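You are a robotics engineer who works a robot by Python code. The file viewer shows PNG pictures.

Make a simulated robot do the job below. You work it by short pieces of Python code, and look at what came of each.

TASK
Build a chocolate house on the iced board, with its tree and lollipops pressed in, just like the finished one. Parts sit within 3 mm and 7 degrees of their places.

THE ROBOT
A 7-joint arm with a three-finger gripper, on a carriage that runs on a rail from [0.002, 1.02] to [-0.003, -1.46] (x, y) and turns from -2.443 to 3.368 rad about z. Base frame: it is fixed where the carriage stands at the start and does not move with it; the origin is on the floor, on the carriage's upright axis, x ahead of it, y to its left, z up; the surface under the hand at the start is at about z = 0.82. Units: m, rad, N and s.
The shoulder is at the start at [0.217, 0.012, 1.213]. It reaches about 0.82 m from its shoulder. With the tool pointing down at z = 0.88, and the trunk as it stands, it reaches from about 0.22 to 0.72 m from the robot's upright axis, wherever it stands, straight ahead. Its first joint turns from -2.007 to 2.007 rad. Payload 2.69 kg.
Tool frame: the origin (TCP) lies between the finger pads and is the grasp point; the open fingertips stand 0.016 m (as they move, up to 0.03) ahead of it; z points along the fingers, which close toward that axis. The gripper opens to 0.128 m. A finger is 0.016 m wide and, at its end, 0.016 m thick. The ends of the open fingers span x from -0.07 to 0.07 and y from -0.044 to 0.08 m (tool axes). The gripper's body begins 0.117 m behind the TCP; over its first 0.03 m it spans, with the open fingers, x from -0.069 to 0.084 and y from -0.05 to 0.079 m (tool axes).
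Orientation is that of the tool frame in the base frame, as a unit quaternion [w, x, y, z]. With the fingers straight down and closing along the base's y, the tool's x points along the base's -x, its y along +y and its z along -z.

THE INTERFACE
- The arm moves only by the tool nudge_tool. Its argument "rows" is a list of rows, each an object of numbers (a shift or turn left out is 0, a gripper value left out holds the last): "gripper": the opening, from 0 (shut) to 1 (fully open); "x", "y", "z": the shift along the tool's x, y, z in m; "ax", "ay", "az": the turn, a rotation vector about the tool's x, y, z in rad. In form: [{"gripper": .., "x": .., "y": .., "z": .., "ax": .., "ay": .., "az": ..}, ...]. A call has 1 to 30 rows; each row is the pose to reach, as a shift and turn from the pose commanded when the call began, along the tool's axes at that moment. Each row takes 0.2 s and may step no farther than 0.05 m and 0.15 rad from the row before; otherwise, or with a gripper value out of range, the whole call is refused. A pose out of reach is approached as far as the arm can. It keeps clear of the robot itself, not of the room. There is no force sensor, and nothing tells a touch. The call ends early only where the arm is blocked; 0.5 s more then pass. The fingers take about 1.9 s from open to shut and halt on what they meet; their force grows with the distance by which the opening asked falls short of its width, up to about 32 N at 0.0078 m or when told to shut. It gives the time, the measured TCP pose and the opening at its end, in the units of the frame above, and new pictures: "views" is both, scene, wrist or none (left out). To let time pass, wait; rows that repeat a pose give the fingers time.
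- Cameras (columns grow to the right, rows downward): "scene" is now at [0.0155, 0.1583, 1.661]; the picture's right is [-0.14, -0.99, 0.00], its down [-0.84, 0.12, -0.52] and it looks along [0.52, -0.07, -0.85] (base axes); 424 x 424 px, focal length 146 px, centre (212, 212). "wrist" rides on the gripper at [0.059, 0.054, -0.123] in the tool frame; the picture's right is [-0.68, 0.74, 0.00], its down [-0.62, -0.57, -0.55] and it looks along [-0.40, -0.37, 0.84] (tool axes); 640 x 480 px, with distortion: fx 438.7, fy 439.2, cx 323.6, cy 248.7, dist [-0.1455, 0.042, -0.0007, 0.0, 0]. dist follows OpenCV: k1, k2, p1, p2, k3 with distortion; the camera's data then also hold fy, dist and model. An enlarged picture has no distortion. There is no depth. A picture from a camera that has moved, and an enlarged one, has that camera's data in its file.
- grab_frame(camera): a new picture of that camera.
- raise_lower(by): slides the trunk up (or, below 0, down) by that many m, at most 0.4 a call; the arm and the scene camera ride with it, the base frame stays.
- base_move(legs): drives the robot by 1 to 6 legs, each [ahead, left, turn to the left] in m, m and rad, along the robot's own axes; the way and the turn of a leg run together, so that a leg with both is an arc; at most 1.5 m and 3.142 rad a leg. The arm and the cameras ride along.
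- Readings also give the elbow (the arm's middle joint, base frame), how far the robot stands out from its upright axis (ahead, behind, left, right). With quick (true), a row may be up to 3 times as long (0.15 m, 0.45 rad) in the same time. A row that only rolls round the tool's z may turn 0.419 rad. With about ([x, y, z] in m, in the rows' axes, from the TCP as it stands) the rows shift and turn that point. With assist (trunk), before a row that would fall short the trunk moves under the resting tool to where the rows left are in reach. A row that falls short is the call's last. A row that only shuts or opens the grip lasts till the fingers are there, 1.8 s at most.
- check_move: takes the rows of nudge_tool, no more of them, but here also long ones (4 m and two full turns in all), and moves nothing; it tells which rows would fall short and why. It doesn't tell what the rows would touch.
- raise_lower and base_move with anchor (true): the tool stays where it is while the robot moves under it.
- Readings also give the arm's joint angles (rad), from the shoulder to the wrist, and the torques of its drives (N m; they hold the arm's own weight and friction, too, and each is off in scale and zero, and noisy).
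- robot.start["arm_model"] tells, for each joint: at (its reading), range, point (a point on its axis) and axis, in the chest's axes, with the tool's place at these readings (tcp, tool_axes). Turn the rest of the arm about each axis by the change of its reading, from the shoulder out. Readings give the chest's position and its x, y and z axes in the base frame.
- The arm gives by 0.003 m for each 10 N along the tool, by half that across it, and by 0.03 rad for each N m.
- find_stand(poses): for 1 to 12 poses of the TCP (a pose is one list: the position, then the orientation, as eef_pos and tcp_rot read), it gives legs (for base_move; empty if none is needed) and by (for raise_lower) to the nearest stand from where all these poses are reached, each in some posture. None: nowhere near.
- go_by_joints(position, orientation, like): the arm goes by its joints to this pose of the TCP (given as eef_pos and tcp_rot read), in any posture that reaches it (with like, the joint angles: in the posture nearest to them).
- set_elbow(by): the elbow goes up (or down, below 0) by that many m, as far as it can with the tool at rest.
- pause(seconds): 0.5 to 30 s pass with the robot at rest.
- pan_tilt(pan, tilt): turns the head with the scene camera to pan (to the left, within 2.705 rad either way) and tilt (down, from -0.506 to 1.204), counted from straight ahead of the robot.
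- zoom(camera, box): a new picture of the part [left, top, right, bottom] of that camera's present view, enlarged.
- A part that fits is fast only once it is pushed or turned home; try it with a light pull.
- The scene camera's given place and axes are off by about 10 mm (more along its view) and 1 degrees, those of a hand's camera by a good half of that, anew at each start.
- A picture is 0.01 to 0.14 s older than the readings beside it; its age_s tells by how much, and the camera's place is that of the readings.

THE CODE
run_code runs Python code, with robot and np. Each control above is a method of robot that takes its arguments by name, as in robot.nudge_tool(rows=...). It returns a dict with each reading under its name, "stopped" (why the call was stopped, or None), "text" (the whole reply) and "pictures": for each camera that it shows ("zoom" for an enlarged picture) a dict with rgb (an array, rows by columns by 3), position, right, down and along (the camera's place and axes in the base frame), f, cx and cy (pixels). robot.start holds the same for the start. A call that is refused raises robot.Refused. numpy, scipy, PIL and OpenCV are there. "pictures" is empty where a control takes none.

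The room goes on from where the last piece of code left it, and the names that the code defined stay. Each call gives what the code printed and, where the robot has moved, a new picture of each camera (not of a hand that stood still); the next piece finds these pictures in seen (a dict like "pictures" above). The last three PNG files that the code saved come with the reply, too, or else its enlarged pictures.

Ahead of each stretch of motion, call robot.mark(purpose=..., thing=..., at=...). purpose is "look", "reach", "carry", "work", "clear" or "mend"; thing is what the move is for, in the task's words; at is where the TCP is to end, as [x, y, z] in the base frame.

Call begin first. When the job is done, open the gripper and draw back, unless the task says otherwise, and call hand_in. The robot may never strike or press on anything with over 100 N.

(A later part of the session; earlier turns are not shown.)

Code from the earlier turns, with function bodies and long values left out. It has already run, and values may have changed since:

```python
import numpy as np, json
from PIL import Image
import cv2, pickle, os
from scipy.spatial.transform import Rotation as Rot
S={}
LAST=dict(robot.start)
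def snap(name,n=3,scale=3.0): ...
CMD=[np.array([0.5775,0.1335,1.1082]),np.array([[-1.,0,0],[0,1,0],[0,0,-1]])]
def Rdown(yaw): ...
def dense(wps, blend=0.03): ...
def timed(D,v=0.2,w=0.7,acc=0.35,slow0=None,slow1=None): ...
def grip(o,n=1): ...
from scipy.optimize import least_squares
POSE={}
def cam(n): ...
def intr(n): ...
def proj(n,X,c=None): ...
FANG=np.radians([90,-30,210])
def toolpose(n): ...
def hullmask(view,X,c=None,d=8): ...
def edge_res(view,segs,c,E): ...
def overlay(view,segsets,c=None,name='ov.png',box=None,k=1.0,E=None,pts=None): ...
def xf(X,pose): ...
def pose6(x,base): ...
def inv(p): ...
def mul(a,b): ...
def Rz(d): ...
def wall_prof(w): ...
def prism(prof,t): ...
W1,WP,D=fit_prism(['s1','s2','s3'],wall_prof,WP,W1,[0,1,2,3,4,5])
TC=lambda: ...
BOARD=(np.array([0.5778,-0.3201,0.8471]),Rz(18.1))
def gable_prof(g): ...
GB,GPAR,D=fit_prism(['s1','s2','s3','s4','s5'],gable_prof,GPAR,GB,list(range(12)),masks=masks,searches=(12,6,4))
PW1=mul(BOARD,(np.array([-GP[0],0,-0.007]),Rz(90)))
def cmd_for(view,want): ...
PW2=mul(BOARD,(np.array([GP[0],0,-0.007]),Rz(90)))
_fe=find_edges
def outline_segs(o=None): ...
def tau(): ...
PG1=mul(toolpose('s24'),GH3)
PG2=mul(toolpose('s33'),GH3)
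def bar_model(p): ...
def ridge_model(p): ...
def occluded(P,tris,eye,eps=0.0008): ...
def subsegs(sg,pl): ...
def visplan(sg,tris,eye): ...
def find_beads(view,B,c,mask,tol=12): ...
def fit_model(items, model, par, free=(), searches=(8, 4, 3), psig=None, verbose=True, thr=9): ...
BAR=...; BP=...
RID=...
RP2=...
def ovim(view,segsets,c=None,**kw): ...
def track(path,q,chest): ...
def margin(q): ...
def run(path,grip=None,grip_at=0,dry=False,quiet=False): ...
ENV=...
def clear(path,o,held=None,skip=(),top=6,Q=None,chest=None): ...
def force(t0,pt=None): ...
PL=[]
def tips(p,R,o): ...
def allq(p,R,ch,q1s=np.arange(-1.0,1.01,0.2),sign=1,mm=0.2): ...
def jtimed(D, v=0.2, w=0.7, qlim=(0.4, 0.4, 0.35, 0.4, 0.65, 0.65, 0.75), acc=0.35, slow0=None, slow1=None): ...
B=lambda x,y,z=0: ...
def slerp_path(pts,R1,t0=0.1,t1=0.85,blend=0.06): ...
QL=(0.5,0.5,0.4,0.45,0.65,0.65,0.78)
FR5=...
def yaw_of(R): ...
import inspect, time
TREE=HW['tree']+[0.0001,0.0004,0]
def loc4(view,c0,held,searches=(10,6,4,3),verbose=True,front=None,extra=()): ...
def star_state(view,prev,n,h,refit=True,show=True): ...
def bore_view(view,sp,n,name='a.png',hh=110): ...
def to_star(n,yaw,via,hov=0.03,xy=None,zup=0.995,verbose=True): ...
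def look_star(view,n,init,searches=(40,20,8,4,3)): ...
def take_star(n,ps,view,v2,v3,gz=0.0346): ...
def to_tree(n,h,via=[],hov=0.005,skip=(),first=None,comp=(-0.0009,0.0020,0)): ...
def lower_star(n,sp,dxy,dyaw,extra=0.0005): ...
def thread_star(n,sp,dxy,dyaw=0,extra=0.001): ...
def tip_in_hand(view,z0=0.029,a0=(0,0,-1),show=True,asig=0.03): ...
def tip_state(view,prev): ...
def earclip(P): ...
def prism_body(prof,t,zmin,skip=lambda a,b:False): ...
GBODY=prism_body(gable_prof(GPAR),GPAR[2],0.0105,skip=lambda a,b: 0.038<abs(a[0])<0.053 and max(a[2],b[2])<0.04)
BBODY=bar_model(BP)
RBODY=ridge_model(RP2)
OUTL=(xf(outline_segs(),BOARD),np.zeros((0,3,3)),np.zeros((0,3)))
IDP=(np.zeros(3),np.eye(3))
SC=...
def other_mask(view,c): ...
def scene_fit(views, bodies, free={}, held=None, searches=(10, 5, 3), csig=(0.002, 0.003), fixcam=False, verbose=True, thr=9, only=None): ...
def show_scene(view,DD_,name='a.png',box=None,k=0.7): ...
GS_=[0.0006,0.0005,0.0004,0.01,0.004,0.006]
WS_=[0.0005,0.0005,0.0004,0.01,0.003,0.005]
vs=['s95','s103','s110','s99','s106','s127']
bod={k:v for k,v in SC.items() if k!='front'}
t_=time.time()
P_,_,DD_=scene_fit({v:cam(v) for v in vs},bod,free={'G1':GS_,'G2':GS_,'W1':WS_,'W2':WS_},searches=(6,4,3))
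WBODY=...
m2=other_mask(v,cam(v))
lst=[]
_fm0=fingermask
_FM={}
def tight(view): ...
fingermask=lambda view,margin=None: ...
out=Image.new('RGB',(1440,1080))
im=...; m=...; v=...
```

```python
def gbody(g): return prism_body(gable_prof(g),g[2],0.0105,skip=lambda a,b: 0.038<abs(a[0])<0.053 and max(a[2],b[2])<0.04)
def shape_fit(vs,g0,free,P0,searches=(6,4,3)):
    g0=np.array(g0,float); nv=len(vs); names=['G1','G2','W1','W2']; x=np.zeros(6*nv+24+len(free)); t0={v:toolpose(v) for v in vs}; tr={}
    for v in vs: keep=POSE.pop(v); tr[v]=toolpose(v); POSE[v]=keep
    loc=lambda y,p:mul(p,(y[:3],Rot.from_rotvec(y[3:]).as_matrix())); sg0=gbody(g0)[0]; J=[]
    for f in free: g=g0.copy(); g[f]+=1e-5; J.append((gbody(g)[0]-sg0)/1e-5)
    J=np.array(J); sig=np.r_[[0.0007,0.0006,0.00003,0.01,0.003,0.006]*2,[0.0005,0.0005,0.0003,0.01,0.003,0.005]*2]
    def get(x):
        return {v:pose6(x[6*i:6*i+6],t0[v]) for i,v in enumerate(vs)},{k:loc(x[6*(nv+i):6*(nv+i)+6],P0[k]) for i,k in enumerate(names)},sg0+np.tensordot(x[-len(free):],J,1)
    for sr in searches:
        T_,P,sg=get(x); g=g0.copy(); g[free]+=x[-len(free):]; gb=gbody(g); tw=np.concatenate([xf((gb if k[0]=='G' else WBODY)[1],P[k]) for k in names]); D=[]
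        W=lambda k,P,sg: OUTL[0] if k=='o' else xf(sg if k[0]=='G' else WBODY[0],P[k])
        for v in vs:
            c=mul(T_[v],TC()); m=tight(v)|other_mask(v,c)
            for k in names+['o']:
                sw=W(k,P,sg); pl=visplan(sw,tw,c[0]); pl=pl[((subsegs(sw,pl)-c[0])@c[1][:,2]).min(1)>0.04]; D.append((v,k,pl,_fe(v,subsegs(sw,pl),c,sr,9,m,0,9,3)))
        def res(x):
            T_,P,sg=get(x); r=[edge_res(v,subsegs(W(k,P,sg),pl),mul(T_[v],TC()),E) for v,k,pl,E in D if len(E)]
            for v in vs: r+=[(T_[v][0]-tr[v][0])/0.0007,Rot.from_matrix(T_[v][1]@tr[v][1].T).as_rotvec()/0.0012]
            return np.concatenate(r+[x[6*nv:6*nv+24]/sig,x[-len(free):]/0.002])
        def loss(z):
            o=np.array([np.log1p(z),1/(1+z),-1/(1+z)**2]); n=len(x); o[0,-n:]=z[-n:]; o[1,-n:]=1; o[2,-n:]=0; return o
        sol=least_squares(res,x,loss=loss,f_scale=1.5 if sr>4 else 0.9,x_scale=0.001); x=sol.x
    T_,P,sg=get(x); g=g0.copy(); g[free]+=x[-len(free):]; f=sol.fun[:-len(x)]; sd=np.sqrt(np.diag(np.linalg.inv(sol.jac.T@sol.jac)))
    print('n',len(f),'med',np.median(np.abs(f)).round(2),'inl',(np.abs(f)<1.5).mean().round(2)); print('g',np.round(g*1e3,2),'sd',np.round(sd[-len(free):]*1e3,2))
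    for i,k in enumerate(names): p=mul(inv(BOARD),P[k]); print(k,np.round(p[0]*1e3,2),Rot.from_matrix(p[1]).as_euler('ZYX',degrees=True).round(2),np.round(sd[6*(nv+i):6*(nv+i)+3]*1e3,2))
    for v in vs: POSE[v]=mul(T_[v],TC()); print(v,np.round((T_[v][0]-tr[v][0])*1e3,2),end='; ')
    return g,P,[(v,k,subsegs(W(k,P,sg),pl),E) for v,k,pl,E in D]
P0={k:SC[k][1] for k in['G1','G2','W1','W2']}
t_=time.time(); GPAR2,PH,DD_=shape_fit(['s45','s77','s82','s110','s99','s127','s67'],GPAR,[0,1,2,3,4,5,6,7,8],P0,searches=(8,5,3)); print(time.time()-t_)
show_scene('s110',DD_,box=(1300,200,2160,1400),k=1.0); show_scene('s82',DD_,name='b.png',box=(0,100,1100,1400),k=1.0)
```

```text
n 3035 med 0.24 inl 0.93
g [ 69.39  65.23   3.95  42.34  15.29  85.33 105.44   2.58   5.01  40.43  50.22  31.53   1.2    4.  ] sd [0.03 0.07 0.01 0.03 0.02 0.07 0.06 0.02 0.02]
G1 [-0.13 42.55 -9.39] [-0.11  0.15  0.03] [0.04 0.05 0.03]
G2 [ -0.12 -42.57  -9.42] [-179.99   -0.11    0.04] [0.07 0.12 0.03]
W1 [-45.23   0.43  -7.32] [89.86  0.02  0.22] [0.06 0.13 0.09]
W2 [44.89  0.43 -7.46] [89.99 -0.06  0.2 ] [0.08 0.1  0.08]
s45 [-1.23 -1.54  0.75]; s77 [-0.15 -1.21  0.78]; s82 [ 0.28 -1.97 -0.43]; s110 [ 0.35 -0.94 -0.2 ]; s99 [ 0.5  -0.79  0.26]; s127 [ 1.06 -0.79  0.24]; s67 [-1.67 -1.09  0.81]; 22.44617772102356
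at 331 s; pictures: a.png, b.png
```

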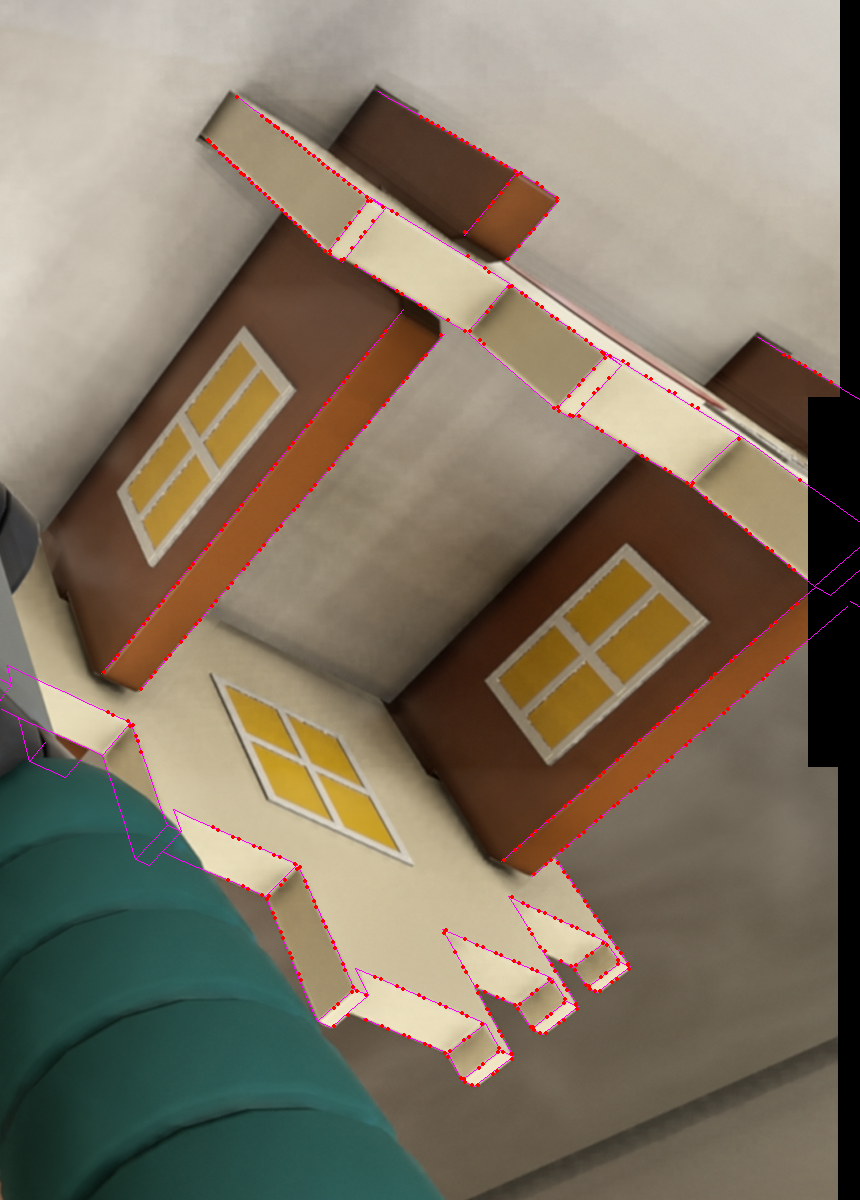

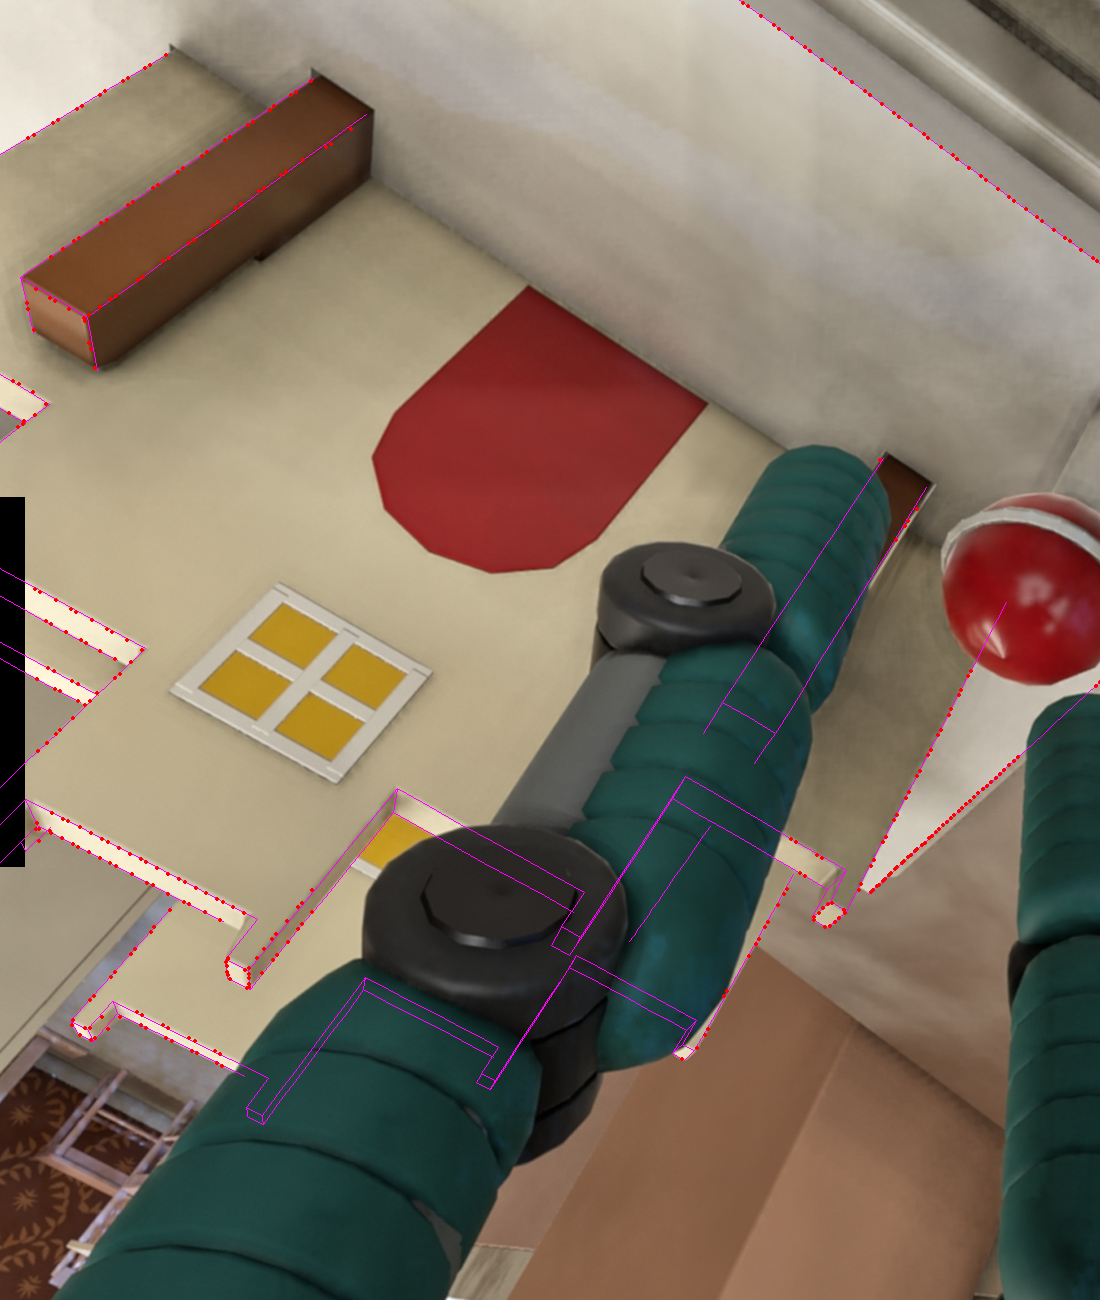

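```python
GBODY=gbody(GPAR2)
for k in PH: SC[k]=[GBODY if k[0]=='G' else WBODY,PH[k]]
SC.pop('front',None)
def slot(side,level,x=None):
    y0=[0.0435,0.0166][level] if x is None else x; z=[0.0558,0.0759][level]-0.0035
    return mul(BOARD,(np.array([side*y0,0,z]),Rz(-90*side)))
def bar_grasp(fing,zc=0.0105,t=BP[3]):
    # tool pose in the bar's frame; the finger 'fing' stands alone on the bar's inner face
    R_=(t+0.016)/1.5; yaw={'A':-180,'B':60,'C':-60}[fing]
    return (np.array([0,R_-0.008,zc+0.0226]),Rdown(yaw))
for f in 'ABC':
    g=bar_grasp(f); print(f,np.round(tips(g[0],g[1],0.0448)*1e3,1).tolist())
CH=np.array(LAST['chest position']); q0=np.array(LAST['joint angles'])
for by in(0.069,-0.05,-0.1):
    ch=CH+[0,by-0.069,0]; print('base',by)
    for nm,P in [('B1',mul(BAR['B1'],bar_grasp('A'))),('B2',mul(BAR['B2'],bar_grasp('A'))),('B3B',mul(BAR['B3'],bar_grasp('B'))),('B3A',mul(BAR['B3'],bar_grasp('A'))),('B4',mul(BAR['B4'],bar_grasp('B'))),('-1,0 A',mul(slot(-1,0),bar_grasp('A'))),('-1,1 A',mul(slot(-1,1),bar_grasp('A'))),('+1,0 B',mul(slot(1,0),bar_grasp('B'))),('+1,1 B',mul(slot(1,1),bar_grasp('B'))),('+1,1 A',mul(slot(1,1),bar_grasp('A')))]:
        qs=allq(P[0]+[0,0,0.04],P[1],ch,q1s=np.arange(-1.2,1.21,0.1),mm=0.15)
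        qs=[q for q in qs if q[3]>0.5]
        print('  ',nm,np.round(P[0],3),'yaw',round(yaw_of(P[1]@Rdown(0).T)),len(qs),np.round(max(qs,key=lambda q:min(q[3],1.4)+margin(q)*0.3),2) if qs else None)
```

```text
A [[0.0, -8.0, 10.5], [26.3, 37.6, 10.5], [-26.3, 37.6, 10.5]]
B [[-26.3, 37.6, 10.5], [-0.0, -8.0, 10.5], [26.3, 37.6, 10.5]]
C [[26.3, 37.6, 10.5], [-26.3, 37.6, 10.5], [0.0, -8.0, 10.5]]
base 0.069
   B1 [0.537 0.187 0.861] yaw 0 25 [ 0.7  -1.24  0.72  1.56 -0.24  0.99  0.27]
   B2 [0.537 0.129 0.861] yaw 0 25 [ 0.9  -1.35  0.74  1.52 -0.27  1.03  0.18]
   B3B [0.552 0.012 0.86 ] yaw -112 25 [-0.9   1.33  0.78  1.44 -0.29  1.08  1.24]
   B3A [0.552 0.012 0.86 ] yaw 8 25 [-0.9   1.33  0.78  1.44 -0.29  1.08 -0.86]
   B4 [ 0.632 -0.134  0.856] yaw 55 18 [ 0.3   0.05  0.84  1.33 -0.31  1.13 -1.61]
   -1,0 A [ 0.515 -0.341  0.932] yaw -72 12 [ 0.7   0.04  0.76  1.15 -0.42  1.45  0.1 ]
   -1,1 A [ 0.541 -0.333  0.952] yaw -72 11 [ 0.7  -0.01  0.82  0.96 -0.49  1.63  0.07]
   +1,0 B [ 0.641 -0.3    0.932] yaw -12 0 None
   +1,1 B [ 0.615 -0.309  0.952] yaw -12 0 None
   +1,1 A [ 0.615 -0.309  0.952] yaw 108 0 None
base -0.05
   B1 [0.537 0.187 0.861] yaw 0 21 [ 0.3  -1.01  0.77  1.47 -0.26  1.05  0.42]
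   B2 [0.537 0.129 0.861] yaw 0 24 [ 0.6  -1.26  0.8   1.4  -0.3   1.1   0.36]
   B3B [0.552 0.012 0.86 ] yaw -112 25 [-1.    1.17  0.72  1.58 -0.26  1.    1.52]
   B3A [0.552 0.012 0.86 ] yaw 8 25 [ 0.8  -1.23  0.74  1.53 -0.27  1.02  0.02]
   B4 [ 0.632 -0.134  0.856] yaw 55 21 [-0.3   0.6   0.81  1.39 -0.3   1.09 -1.55]
   -1,0 A [ 0.515 -0.341  0.932] yaw -72 19 [ 0.    0.77  0.61  1.45 -0.36  1.28  0.13]
   -1,1 A [ 0.541 -0.333  0.952] yaw -72 18 [ 0.9  -0.51  0.58  1.41 -0.39  1.36  0.48]
   +1,0 B [ 0.641 -0.3    0.932] yaw -12 11 [ 0.4   0.01  0.86  0.96 -0.47  1.58 -0.66]
   +1,1 B [ 0.615 -0.309  0.952] yaw -12 13 [ 0.4   0.05  0.75  1.1  -0.45  1.55 -0.69]
   +1,1 A [ 0.615 -0.309  0.952] yaw 108 8 [ 0.5  -0.09  0.75  1.09 -0.45  1.55 -2.75]
base -0.1
   B1 [0.537 0.187 0.861] yaw 0 19 [ 0.1  -0.85  0.79  1.41 -0.28  1.08  0.45]
   B2 [0.537 0.129 0.861] yaw 0 21 [ 0.3  -1.    0.76  1.48 -0.28  1.06  0.42]
   B3B [0.552 0.012 0.86 ] yaw -112 25 [-1.    1.05  0.7   1.61 -0.25  0.97  1.65]
   B3A [0.552 0.012 0.86 ] yaw 8 25 [ 0.7  -1.22  0.76  1.48 -0.28  1.05  0.1 ]
   B4 [ 0.632 -0.134  0.856] yaw 55 22 [-0.4   0.62  0.8   1.42 -0.29  1.08 -1.46]
   -1,0 A [ 0.515 -0.341  0.932] yaw -72 21 [-0.3   1.05  0.62  1.43 -0.36  1.29  0.14]
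   -1,1 A [ 0.541 -0.333  0.952] yaw -72 20 [ 1.   -0.75  0.56  1.45 -0.38  1.34  0.63]
   +1,0 B [ 0.641 -0.3    0.932] yaw -12 14 [ 0.3   0.04  0.77  1.14 -0.42  1.46 -0.55]
   +1,1 B [ 0.615 -0.309  0.952] yaw -12 16 [ 0.4  -0.06  0.66  1.26 -0.42  1.45 -0.55]
   +1,1 A [ 0.615 -0.309  0.952] yaw 108 12 [ 0.4  -0.06  0.66  1.26 -0.42  1.45 -2.64]
at 331 s; pictures: none, as the robot has not moved
```

```python
def fly(pts,R1,o=None,held=None,skip=(),t0=0.12,t1=0.85,slow0=(0.015,0.07),slow1=(0.012,0.05),v=0.24,rep_last=True,show=False,w=0.72):
    CH=np.array(LAST['chest position']); q0=np.array(LAST['joint angles']); D=slerp_path(pts,R1,t0=t0,t1=t1)
    for k in(1,1.07,1.14,1.21,1.3):
        path=jtimed(D,v=v,w=w,qlim=np.array(QL)*k,acc=0.42*k,slow0=slow0,slow1=slow1)
        if rep_last: path+=[path[-1]]
        if len(path)<=30: break
    run(path,dry=True); qe,e,Q=track(path,q0,CH); clear(path,LAST['opening'] if o is None else o,held=held,Q=Q,chest=CH,top=8,skip=skip)
    if show: print(np.round(np.array([p for p,R in path])*1e3).astype(int).tolist())
    return path
GA=bar_grasp('A'); g1=mul(BAR['B1'],GA); Rg=Rdown(yaw_of(g1[1]@Rdown(0).T)); ph=np.r_[g1[0][:2],0.894]
path=fly([(*np.r_[CMD[0][:2],1.01],0.035),(*np.r_[ph[:2],0.95],0.05),ph],Rg,o=0.057,show=True,rep_last=False)
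clear(path[:5],0.0295)
```

```text
20 rows; every row is in reach | my ik err 0.0 end q [ 0.49 -1.01  0.66  1.72 -0.23  0.88  0.29] min|q6| 0.88 margin 0.68 max step [0.08 0.07 0.07 0.09 0.04 0.12 0.13]
  clear: hand-B1 12 (row 19, z23), hand-B2 13 (row 19, z23), hand-ttip 19 (row 0, z23), hand-trunk 23 (row 0, z23), hand-t4h 23 (row 0, z23), hand-t4 25 (row 0, z23), hand-t3h 33 (row 0, z23), hand-tray 36 (row 19, z23)
[[460, -369, 946], [460, -369, 963], [460, -366, 994], [464, -340, 1007], [467, -317, 1004], [471, -291, 1002], [475, -261, 998], [480, -225, 994], [486, -182, 990], [492, -135, 985], [499, -88, 980], [505, -42, 975], [512, 5, 970], [518, 51, 965], [525, 98, 960], [531, 145, 954], [537, 182, 938], [537, 187, 913], [537, 187, 901], [537, 187, 894]]
  clear: hand-ttip 5 (row 0, z22), hand-trunk 10 (row 0, z22), hand-t4h 14 (row 0, z22), hand-t4 19 (row 0, z22), hand-t3h 27 (row 0, z22), hand-t3 34 (row 0, z22)
at 331 s; pictures: scene, wrist
```

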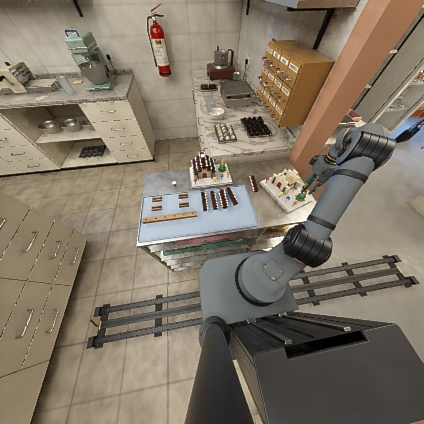

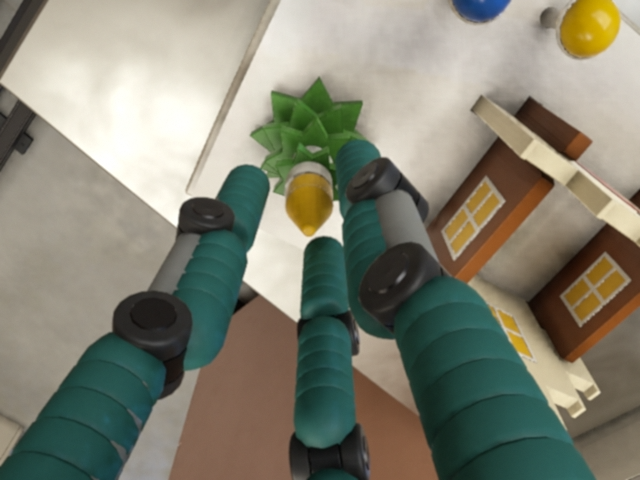

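```python
robot.mark(purpose='reach',thing='first lower roof bar',at=[float(x) for x in g1[0]])
run(path,grip=0.057,grip_at=6)
snap('s128')
BS_=[0.004,0.004,0.001,0.003,0.003,0.05]
tb={'B1':[BBODY,BAR['B1']],'B2':[BBODY,BAR['B2']],'R':[RBODY,RID]}
P_,_,DD_=scene_fit({'s128':cam('s128')},tb,free={k:BS_ for k in tb},fixcam=True,searches=(16,8,4,3)); POSE.pop('s128')
for k in tb: print(k,np.round(P_[k][0]*1e3,2),round(yaw_of(P_[k][1]),2))
show_scene('s128',DD_,k=0.7)
```

```text
run t 335.9 eef [0.5386 0.1853 0.8944] eef-cmd mm [ 1.3 -2.1  0.4] rot deg [0.   0.11 0.09] open 0.0564 stopped None
   q [0.496, -1.005, 0.663, 1.712, -0.234, 0.895, 0.278] tau [0.81, -0.21, -13.05, -4.52, 0.12, -0.1, -0.12] base [0.0025, 0.0691, 0.003] chest [0.0003, 0.0679, 1.1136]
fit n 446 med 0.33 inl 0.93 {'B1': 125, 'B2': 132, 'R': 137} beads 26
  B1 board [125.29 516.93 -19.28] [161.65   0.1   -0.15] moved [-0.26  0.71 -0.59] [ 0.94  0.01 -0.19] sd [0.03 0.04 0.13]
  B2 board [106.63 460.83 -19.05] [161.78  -0.22  -0.98] moved [-0.24  0.67 -0.15] [-0.93 -0.13  0.07] sd [0.03 0.09 0.16]
  R board [ 84.46 394.07 -19.11] [-18.34   0.16  -0.11] moved [ 0.11 -1.05 -0.13] [-0.08  0.04 -0.01] sd [0.03 0.12 0.13]
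B1 [537.74 209.67 827.5 ] 179.61
B2 [537.28 150.55 827.72] 179.74
R [536.79  80.21 827.66] -0.38
at 336 s; pictures: scene, wrist, a.png
```

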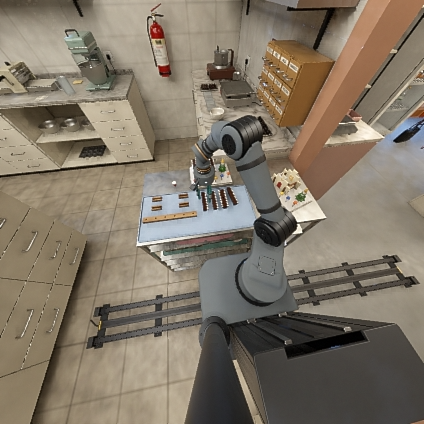

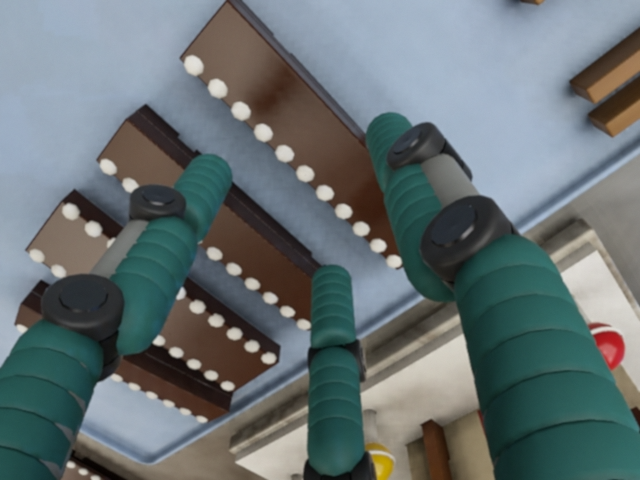

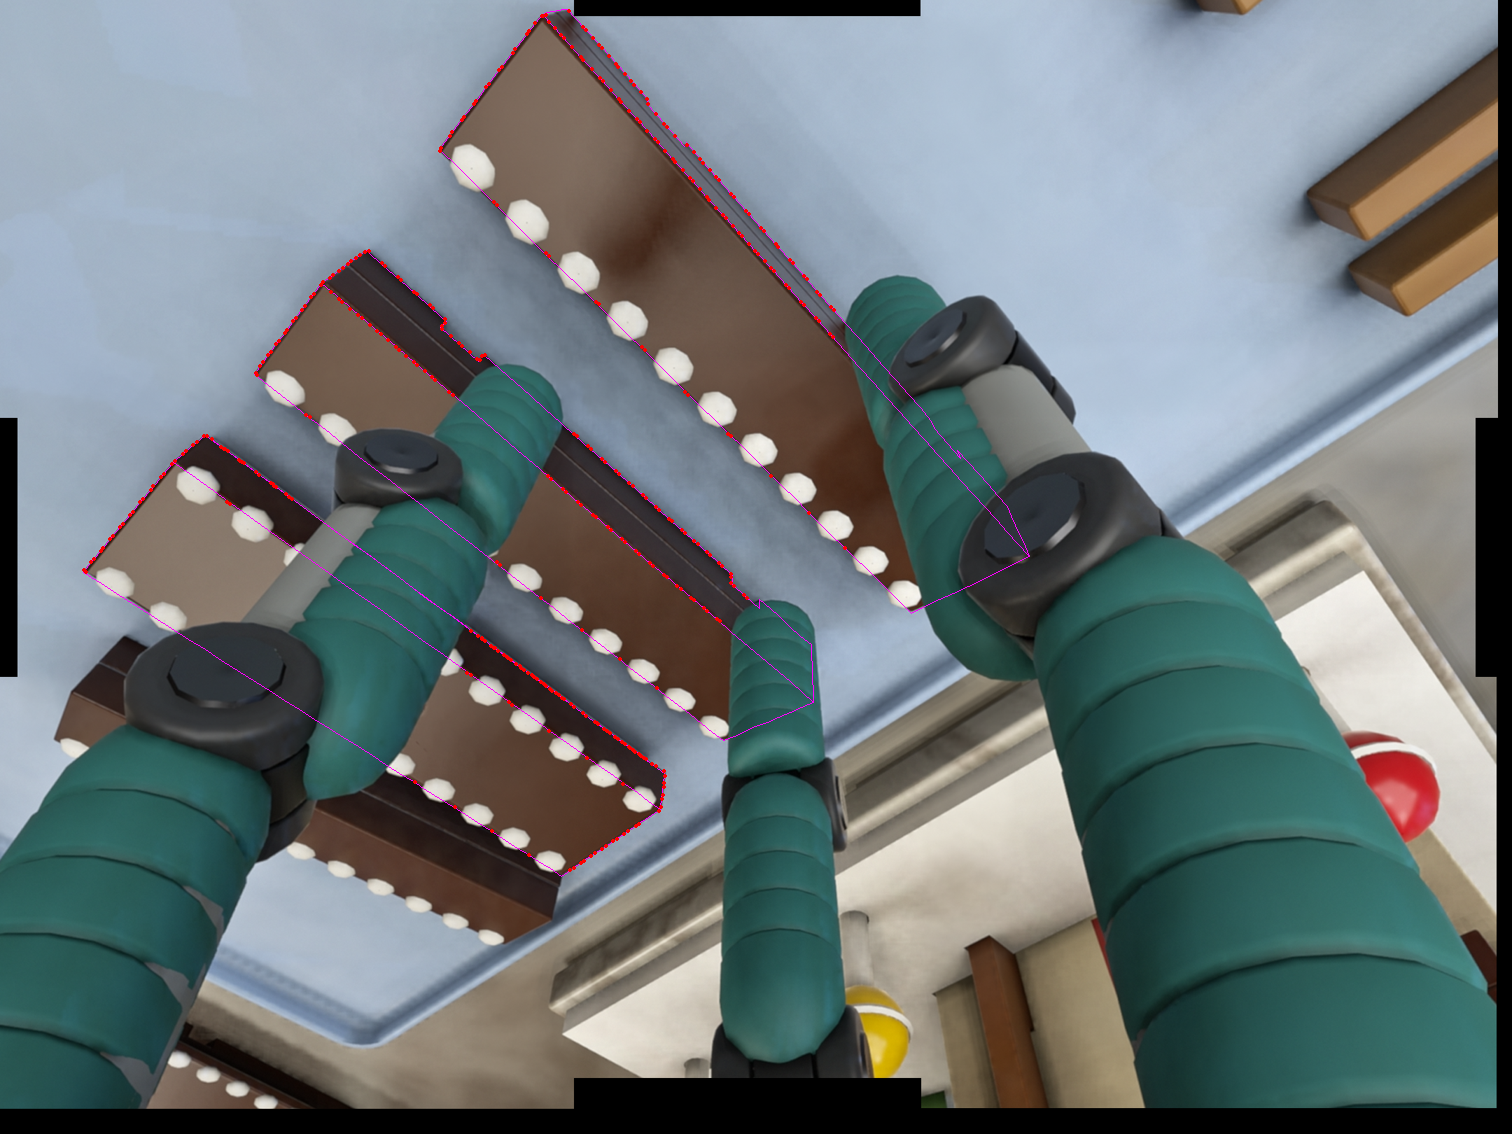

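```python
z=robot.zoom(camera='wrist',box=[150,110,230,170])['pictures']['zoom']
a=Image.fromarray(((z['rgb']/255.)**0.6*255).astype(np.uint8)); print(a.size); a.resize((900,int(900*a.size[1]/a.size[0])),Image.BICUBIC).save('b.png')
box=(580,400,760,580); a=ovim('s128',[np.concatenate([d[2] for d in DD_])],None,box=box,k=4.5); im=Image.fromarray(((S['s128']['rgb']/255.)**0.55*255).astype(np.uint8)).crop(box).resize(a.size,Image.BICUBIC)
o=Image.new('RGB',(2*a.size[0],a.size[1])); o.paste(im,(0,0)); o.paste(a,(a.size[0],0)); o.save('a.png')
```

```text
(640, 480)
at 336 s; pictures: b.png, a.png
```

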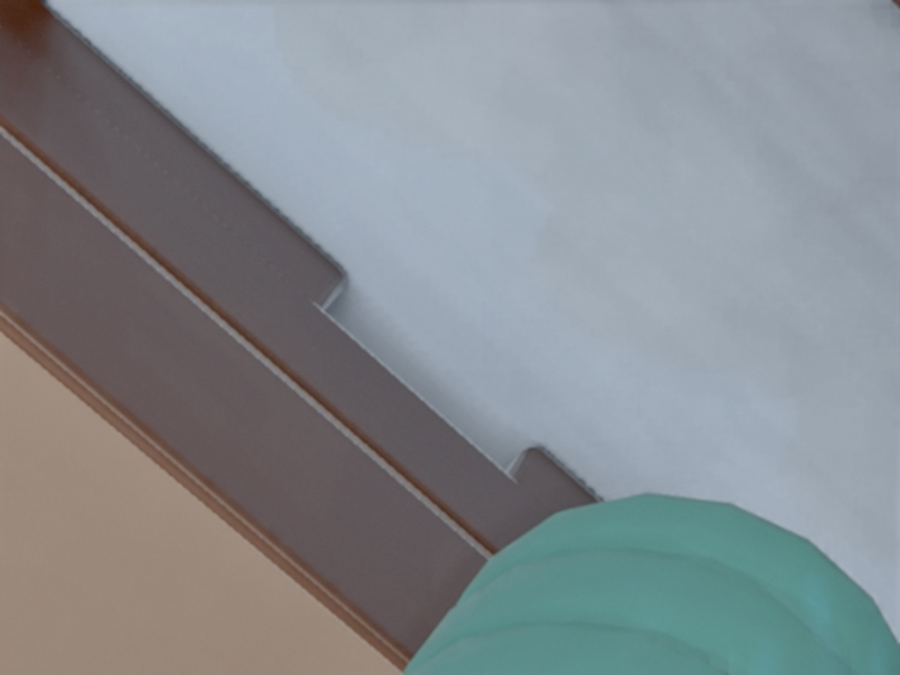

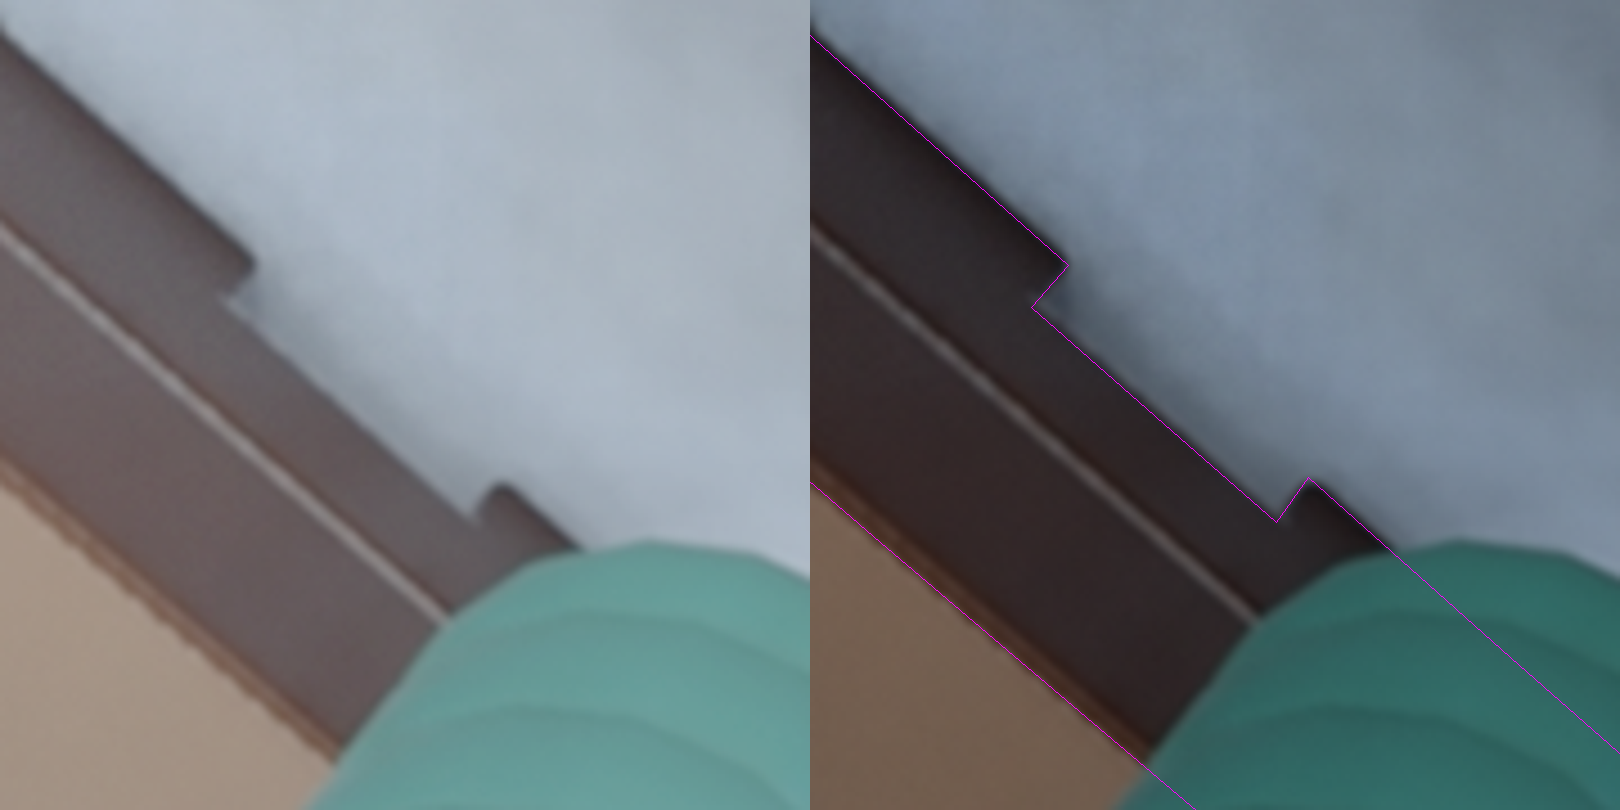

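```python
def flat(p,z=None): return (np.r_[p[0][:2],p[0][2] if z is None else z],Rz(yaw_of(p[1])))
def take_bar(view,pb,G,v2,body=None,o2=0.036,dy=0.0005,others={}):
    body=body or BBODY; want=mul(pb,(G[0]+[0,dy,0],G[1])); c=cmd_for(view,want); t0=tau()
    mid=(CMD[0]*[0.1,0.1,0.68]+c[0]*[0.9,0.9,0.32],c[1])
    path=timed(dense([(CMD[0],CMD[1]),mid,c],0.006),v=0.06,slow1=(0.005,0.02)); path+=[path[-1]]
    run(path); print(force(t0)); snap(v2)
    P_,_,DD_=scene_fit({v2:cam(v2)},{'b':[body,pb],**others},free={'b':[0.002,0.002,0.001,0.003,0.003,0.02]},fixcam=True,searches=(12,6,3),verbose=False); POSE.pop(v2)
    e=mul(inv(P_['b']),toolpose(v2)); print('tool in bar',np.round(e[0]*1e3,2),'wanted',np.round(G[0]*1e3,2),'deg',np.degrees(Rot.from_matrix(e[1]@G[1].T).as_rotvec()).round(2))
    show_scene(v2,DD_,k=0.6); return P_['b']
pb=take_bar('s128',flat(P_['B1'],0.8276),GA,'s129')
```

```text
run t 337.2 eef [0.5385 0.1877 0.86  ] eef-cmd mm [ 2.3 -1.  -0. ] rot deg [-0.11  0.36 -0.09] open 0.0564 stopped None
   q [0.531, -1.054, 0.749, 1.707, -0.206, 0.799, 0.326] tau [0.95, -0.01, -13.38, -3.87, 0.07, -0.07, -0.04] base [0.0025, 0.0691, 0.003] chest [-0.0, 0.0668, 1.1113]
[ 0.7  0.9 -1.1]
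tool in bar [ 0.7  21.53 32.76] wanted [ 0.  22.4 33.1] deg [ 1.58  0.04 -0.26]
at 337 s; pictures: scene, wrist, a.png
```

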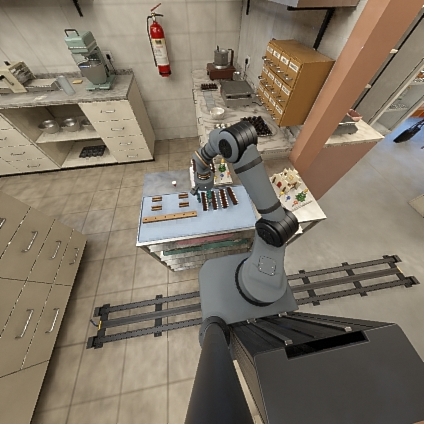

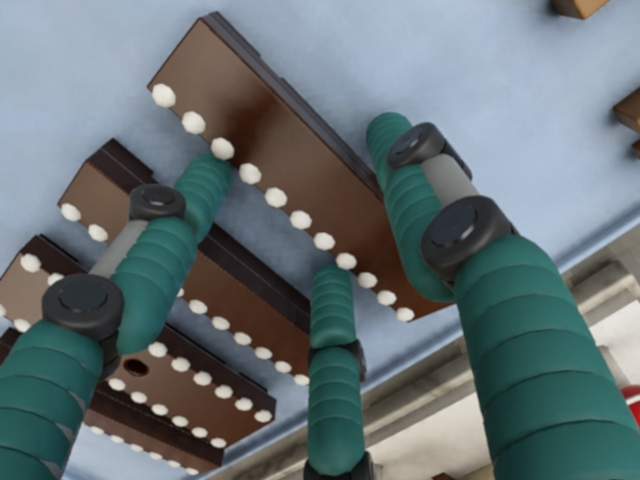

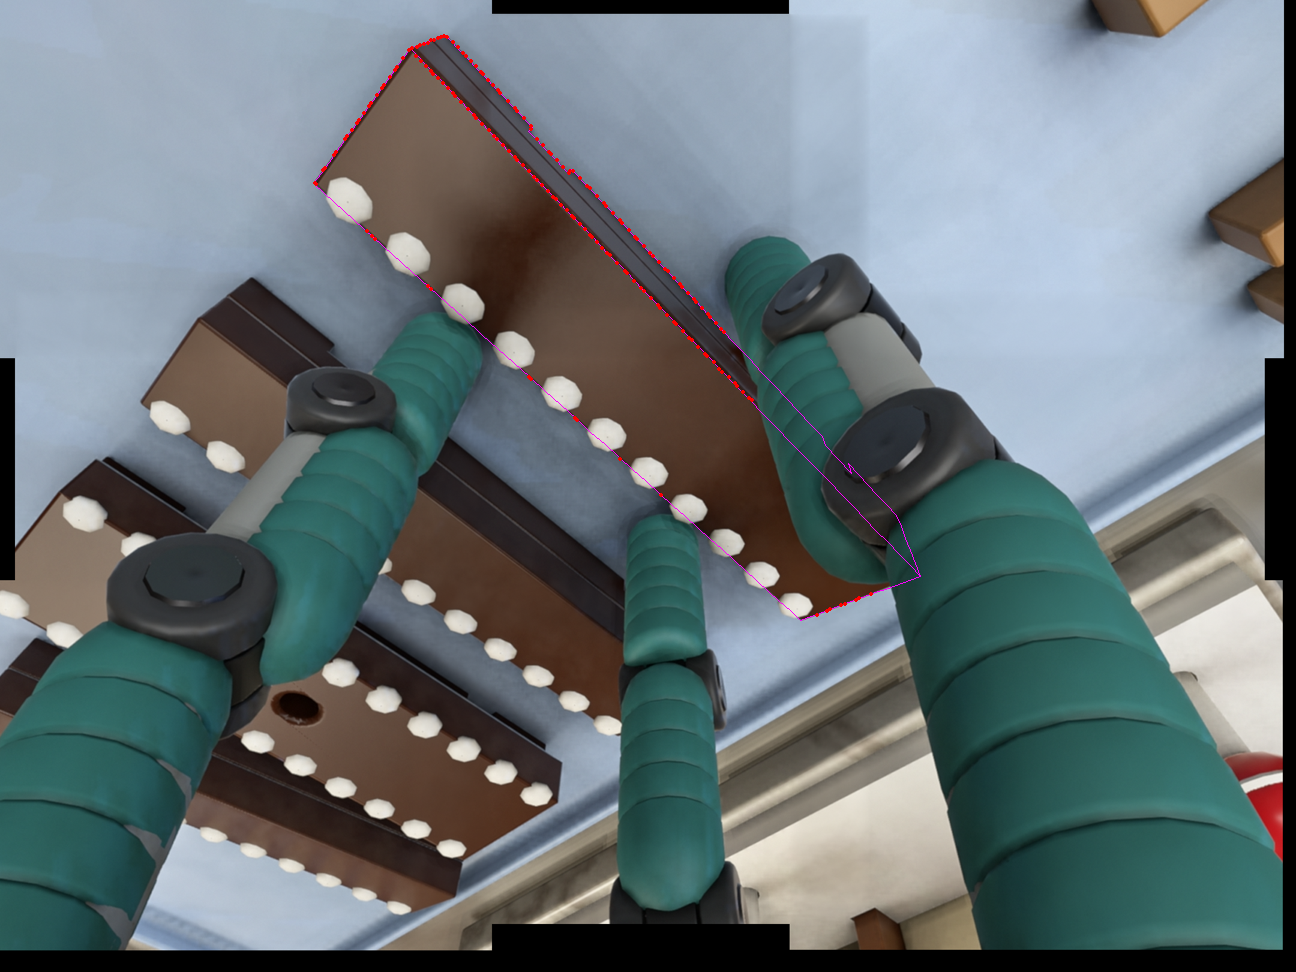

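```python
t0=tau(); grip(0.0375); print(force(t0)); snap('s130')
HS_=[0.002,0.002,0.002,0.03,0.02,0.02]
def in_hand(view,h0,body=None,searches=(16,8,4,3),show=True,sig=None):
    had=view in POSE
    _,h,DD_=scene_fit({view:cam(view)},{},held=[body or BBODY,h0,sig or HS_],fixcam=True,searches=searches)
    if not had: POSE.pop(view)
    if show: show_scene(view,DD_,k=0.6)
    return h
HB=in_hand('s130',inv(GA)); e=inv(HB); print('tool in bar',np.round(e[0]*1e3,2),np.degrees(Rot.from_matrix(e[1]@GA[1].T).as_rotvec()).round(2))
```

```text
grip t 338.4 eef [0.5385 0.1877 0.8602] eef-cmd mm [ 2.3 -1.   0.2] rot deg [ 0.    0.24 -0.09] open 0.0447 stopped None
   q [0.531, -1.054, 0.749, 1.707, -0.204, 0.799, 0.325] tau [0.55, 0.26, -13.08, -4.21, 0.0, 0.02, -0.04] base [0.0025, 0.0691, 0.003] chest [-0.0, 0.0668, 1.1113]
[-0.5  0.   0.7]
fit n 155 med 0.17 inl 0.97 {'held': 147} beads 4
  held in tool [-0.63 22.53 32.26] moved [-0.63 -0.13  0.84] [-1.61 -0.13  0.02] sd [0.04 0.05 0.15] [0.06 0.19 0.06]
tool in bar [ 0.71 21.61 32.88] [ 1.61  0.13 -0.02]
at 338 s; pictures: scene, wrist, a.png
```

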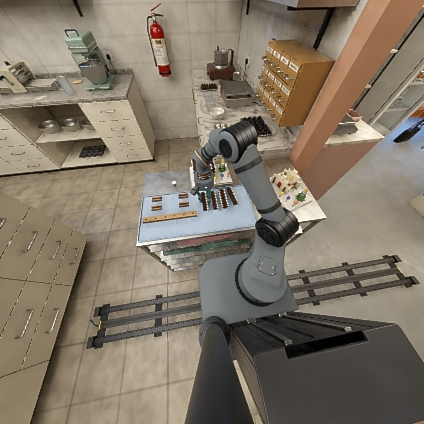

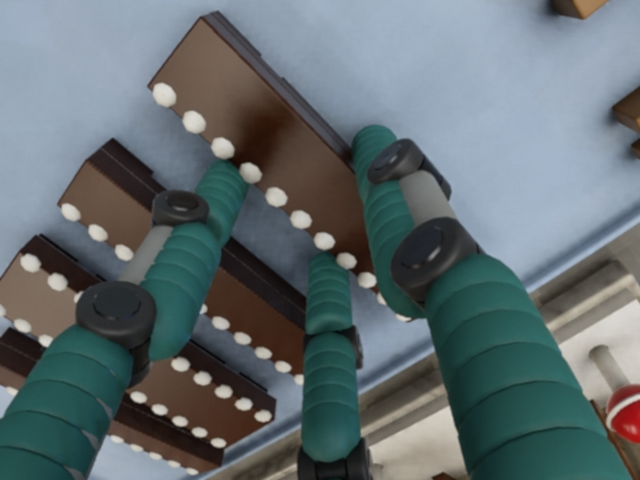

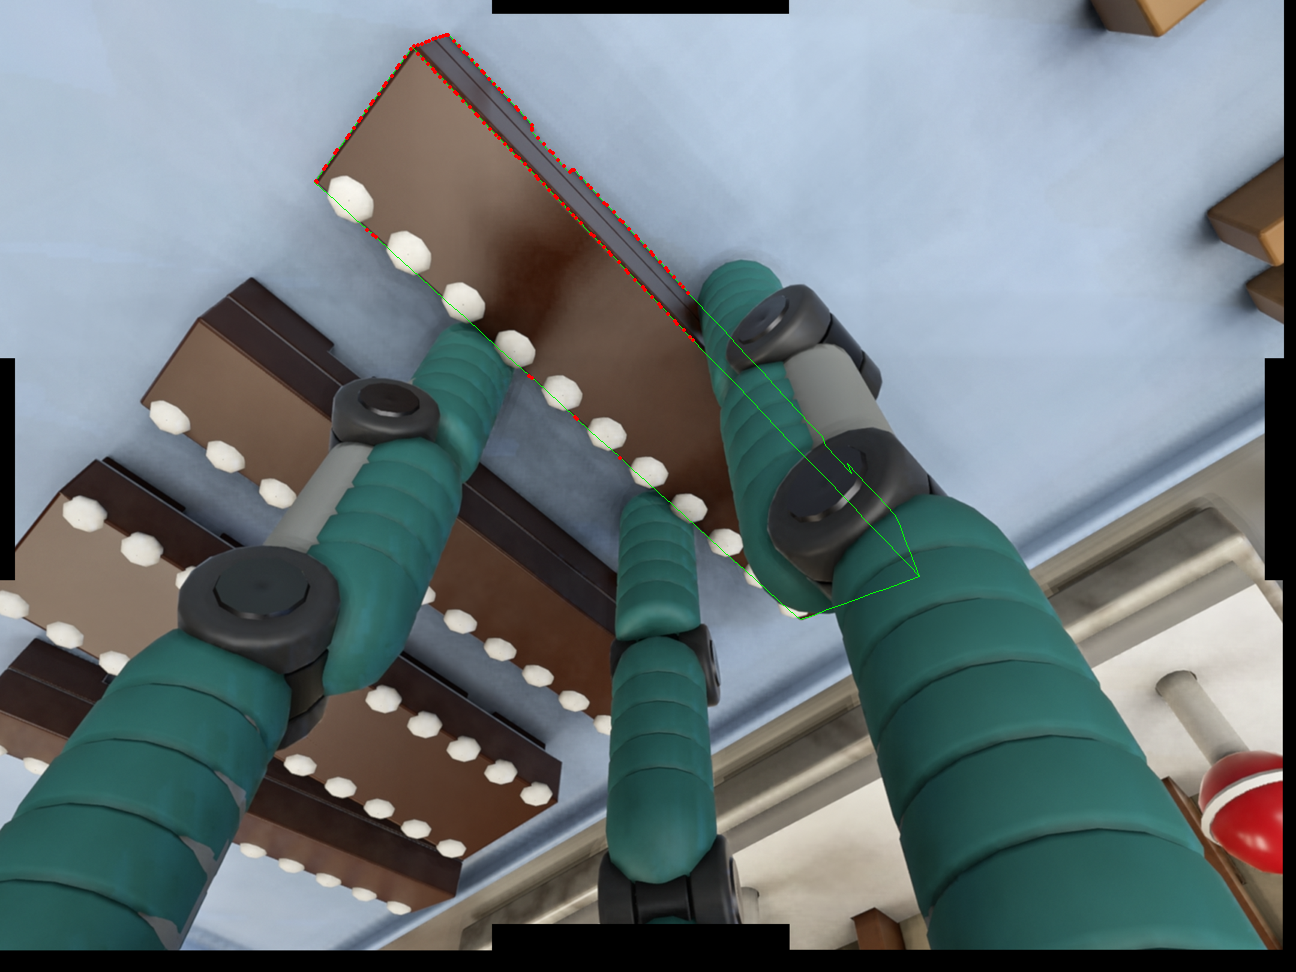

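```python
items=[]
for v in('s128','s129','s130'):
    for k in('B1','B2'):
        ot=np.concatenate([xf(BBODY[1],P_[j]) for j in('B1','B2') if j!=k]+[xf(RBODY[1],P_['R'])])
        items.append([flat(P_[k] if not(k=='B1' and v!='s128') else pb,0.8276),{v:(cam(v),tight(v),ot)}])
poses,BP2,D_=fit_model(items,bar_model,BP,free=(3,4,5,6,7,8,9,10),searches=(10,5,3),psig=[0.002,0.002,0.0004,0.0004,0.0004,0.01])
```

```text
n 920 beads 41 med 0.31
  pos [0.5377 0.2095 0.8268] ypr [179.6    0.     0.43] sd mm [0.03 0.05 0.16] deg [0.07 0.02 0.04]
  pos [0.5373 0.1501 0.8267] ypr [179.83  -0.01  -0.01] sd mm [0.03 0.09 0.18] deg [0.03 0.03 0.04]
  pos [0.5387 0.2098 0.8276] ypr [179.69  -0.02  -1.11] sd mm [0.02 0.04 0.13] deg [0.06 0.05 0.03]
  pos [0.5382 0.1503 0.8272] ypr [179.83  -0.01   0.  ] sd mm [0.03 0.11 0.18] deg [0.02 0.04 0.05]
  pos [0.5388 0.21   0.8277] ypr [179.46  -0.01  -1.05] sd mm [0.03 0.05 0.17] deg [0.06 0.03 0.03]
  pos [0.5382 0.1504 0.8272] ypr [179.81  -0.01  -0.  ] sd mm [0.03 0.11 0.18] deg [0.02 0.03 0.04]
  par [65.88 21.4  10.5  29.68 22.24 13.75 37.4  46.78  3.75 27.   15.58 12.01] sd [0.13 0.05 0.17 0.07 0.05 0.12 0.09 0.16]
at 338 s; pictures: none, as the robot has not moved
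```

```python
BP3=np.array(BP); BP3[[3,4,5,6,7,8,9,10]]=[0.02965,0.0218,0.0137,0.03730,0.04678,0.0039,0.02705,0.0153]; BBODY=bar_model(BP3)
h0=mul(inv(toolpose('s130')),flat(mul(toolpose('s130'),HB),0.8275))
HB=in_hand('s130',h0,sig=[0.002,0.002,0.0003,0.0004,0.002,0.02],searches=(6,4,3),show=False); e=inv(HB); print('tool in bar',np.round(e[0]*1e3,2),np.degrees(Rot.from_matrix(e[1]@GA[1].T).as_rotvec()).round(2))
def slot(side,level,x=None):
    y0=[0.0438,0.0168][level] if x is None else x; z=[0.0558,0.0759][level]-0.0039
    return mul(BOARD,(np.array([side*y0,0,z]),Rz(-90*side)))
def bar_sph(h,ridge=False):
    P=[(x,y,z,0.0055) for x in np.linspace(-0.0605,0.0605,12) for y,z in ([(0.0055,0.0055),(0.016,0.0055),(0.0055,0.016),(0.0245,0.014)] if not ridge else [(-0.0055,0.0055),(0.0055,0.0055),(-0.0135,0.017),(0.0135,0.017)])]; P=np.array(P); return np.c_[xf(P[:,:3],h),P[:,3]]
print(ENV['gab1'],ENV['walls'])
tg=mul(slot(-1,0),inv(HB)); print(tg[0],yaw_of(tg[1]@Rdown(0).T))
DY=-0.16; Rt=Rdown(yaw_of(tg[1]@Rdown(0).T)); out_=-BOARD[1][:,0]
pre=tg[0]+out_*0.012+[0,-DY,0]; pre[2]=1.0
path=fly([(*np.r_[CMD[0][:2],0.955],0.05),pre],Rt,held=bar_sph(HB),skip=('B1',),t0=0.2,t1=0.98,slow0=(0.012,0.05),slow1=None,rep_last=False,show=True)
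drv=[(pre+[0,DY*f,0],Rt) for f in np.linspace(0,1,12)]; clear(drv,0.0447,held=bar_sph(HB))
```

```text
fit n 149 med 1.11 inl 0.7 {'held': 141} beads 4
  held in tool [-0.67 22.35 33.14] moved [-0.04  0.18  0.04] [ 0.04  0.08 -0.13] sd [0.04 0.06 0.22] [0.02 0.11 0.06]
tool in bar [ 0.51 22.38 33.12] [-0.06 -0.2   0.12]
('b', array([ 0.578 , -0.3207,  0.8828]), array([0.043, 0.05 , 0.036]), array([[ 0.9513, -0.3084,  0.    ],
       [ 0.3084,  0.9513,  0.    ],
       [ 0.    ,  0.    ,  1.    ]])) ('b', array([ 0.578 , -0.3207,  0.8728]), array([0.052, 0.052, 0.026]), array([[ 0.9513, -0.3084,  0.    ],
       [ 0.3084,  0.9513,  0.    ],
       [ 0.    ,  0.    ,  1.    ]]))
[ 0.5148 -0.3406  0.9318] -71.92284076818875
15 rows; every row is in reach | my ik err 0.0 end q [ 0.95 -0.61  0.43  1.63 -0.35  1.27  0.56] min|q6| 0.81 margin 0.68 max step [0.07 0.06 0.08 0.06 0.03 0.11 0.06]
  clear: hand-B2 1 (row 0, z23), held-tray 6 (row 0, z28), hand-tray 8 (row 0, z23), held-table 10 (row 0, z28), hand-table 13 (row 0, z23), held-B2 16 (row 0, z19), held-rimx 29 (row 0, z27), held-rack 39 (row 0, z28)
[[536, 189, 867], [536, 189, 879], [536, 189, 906], [535, 180, 939], [532, 144, 960], [528, 101, 966], [525, 63, 970], [522, 29, 974], [519, -5, 978], [516, -39, 982], [513, -74, 987], [510, -113, 991], [506, -152, 996], [504, -176, 999], [503, -184, 1000]]
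  clear: held-gab2 20 (row 3, z27), hand-gab2 24 (row 7, z23), hand-ttip 43 (row 11, z23), held-gab1 48 (row 7, z28), hand-gab1 51 (row 8, z23), held-ttip 55 (row 11, z19)
at 338 s; pictures: scene, wrist
```

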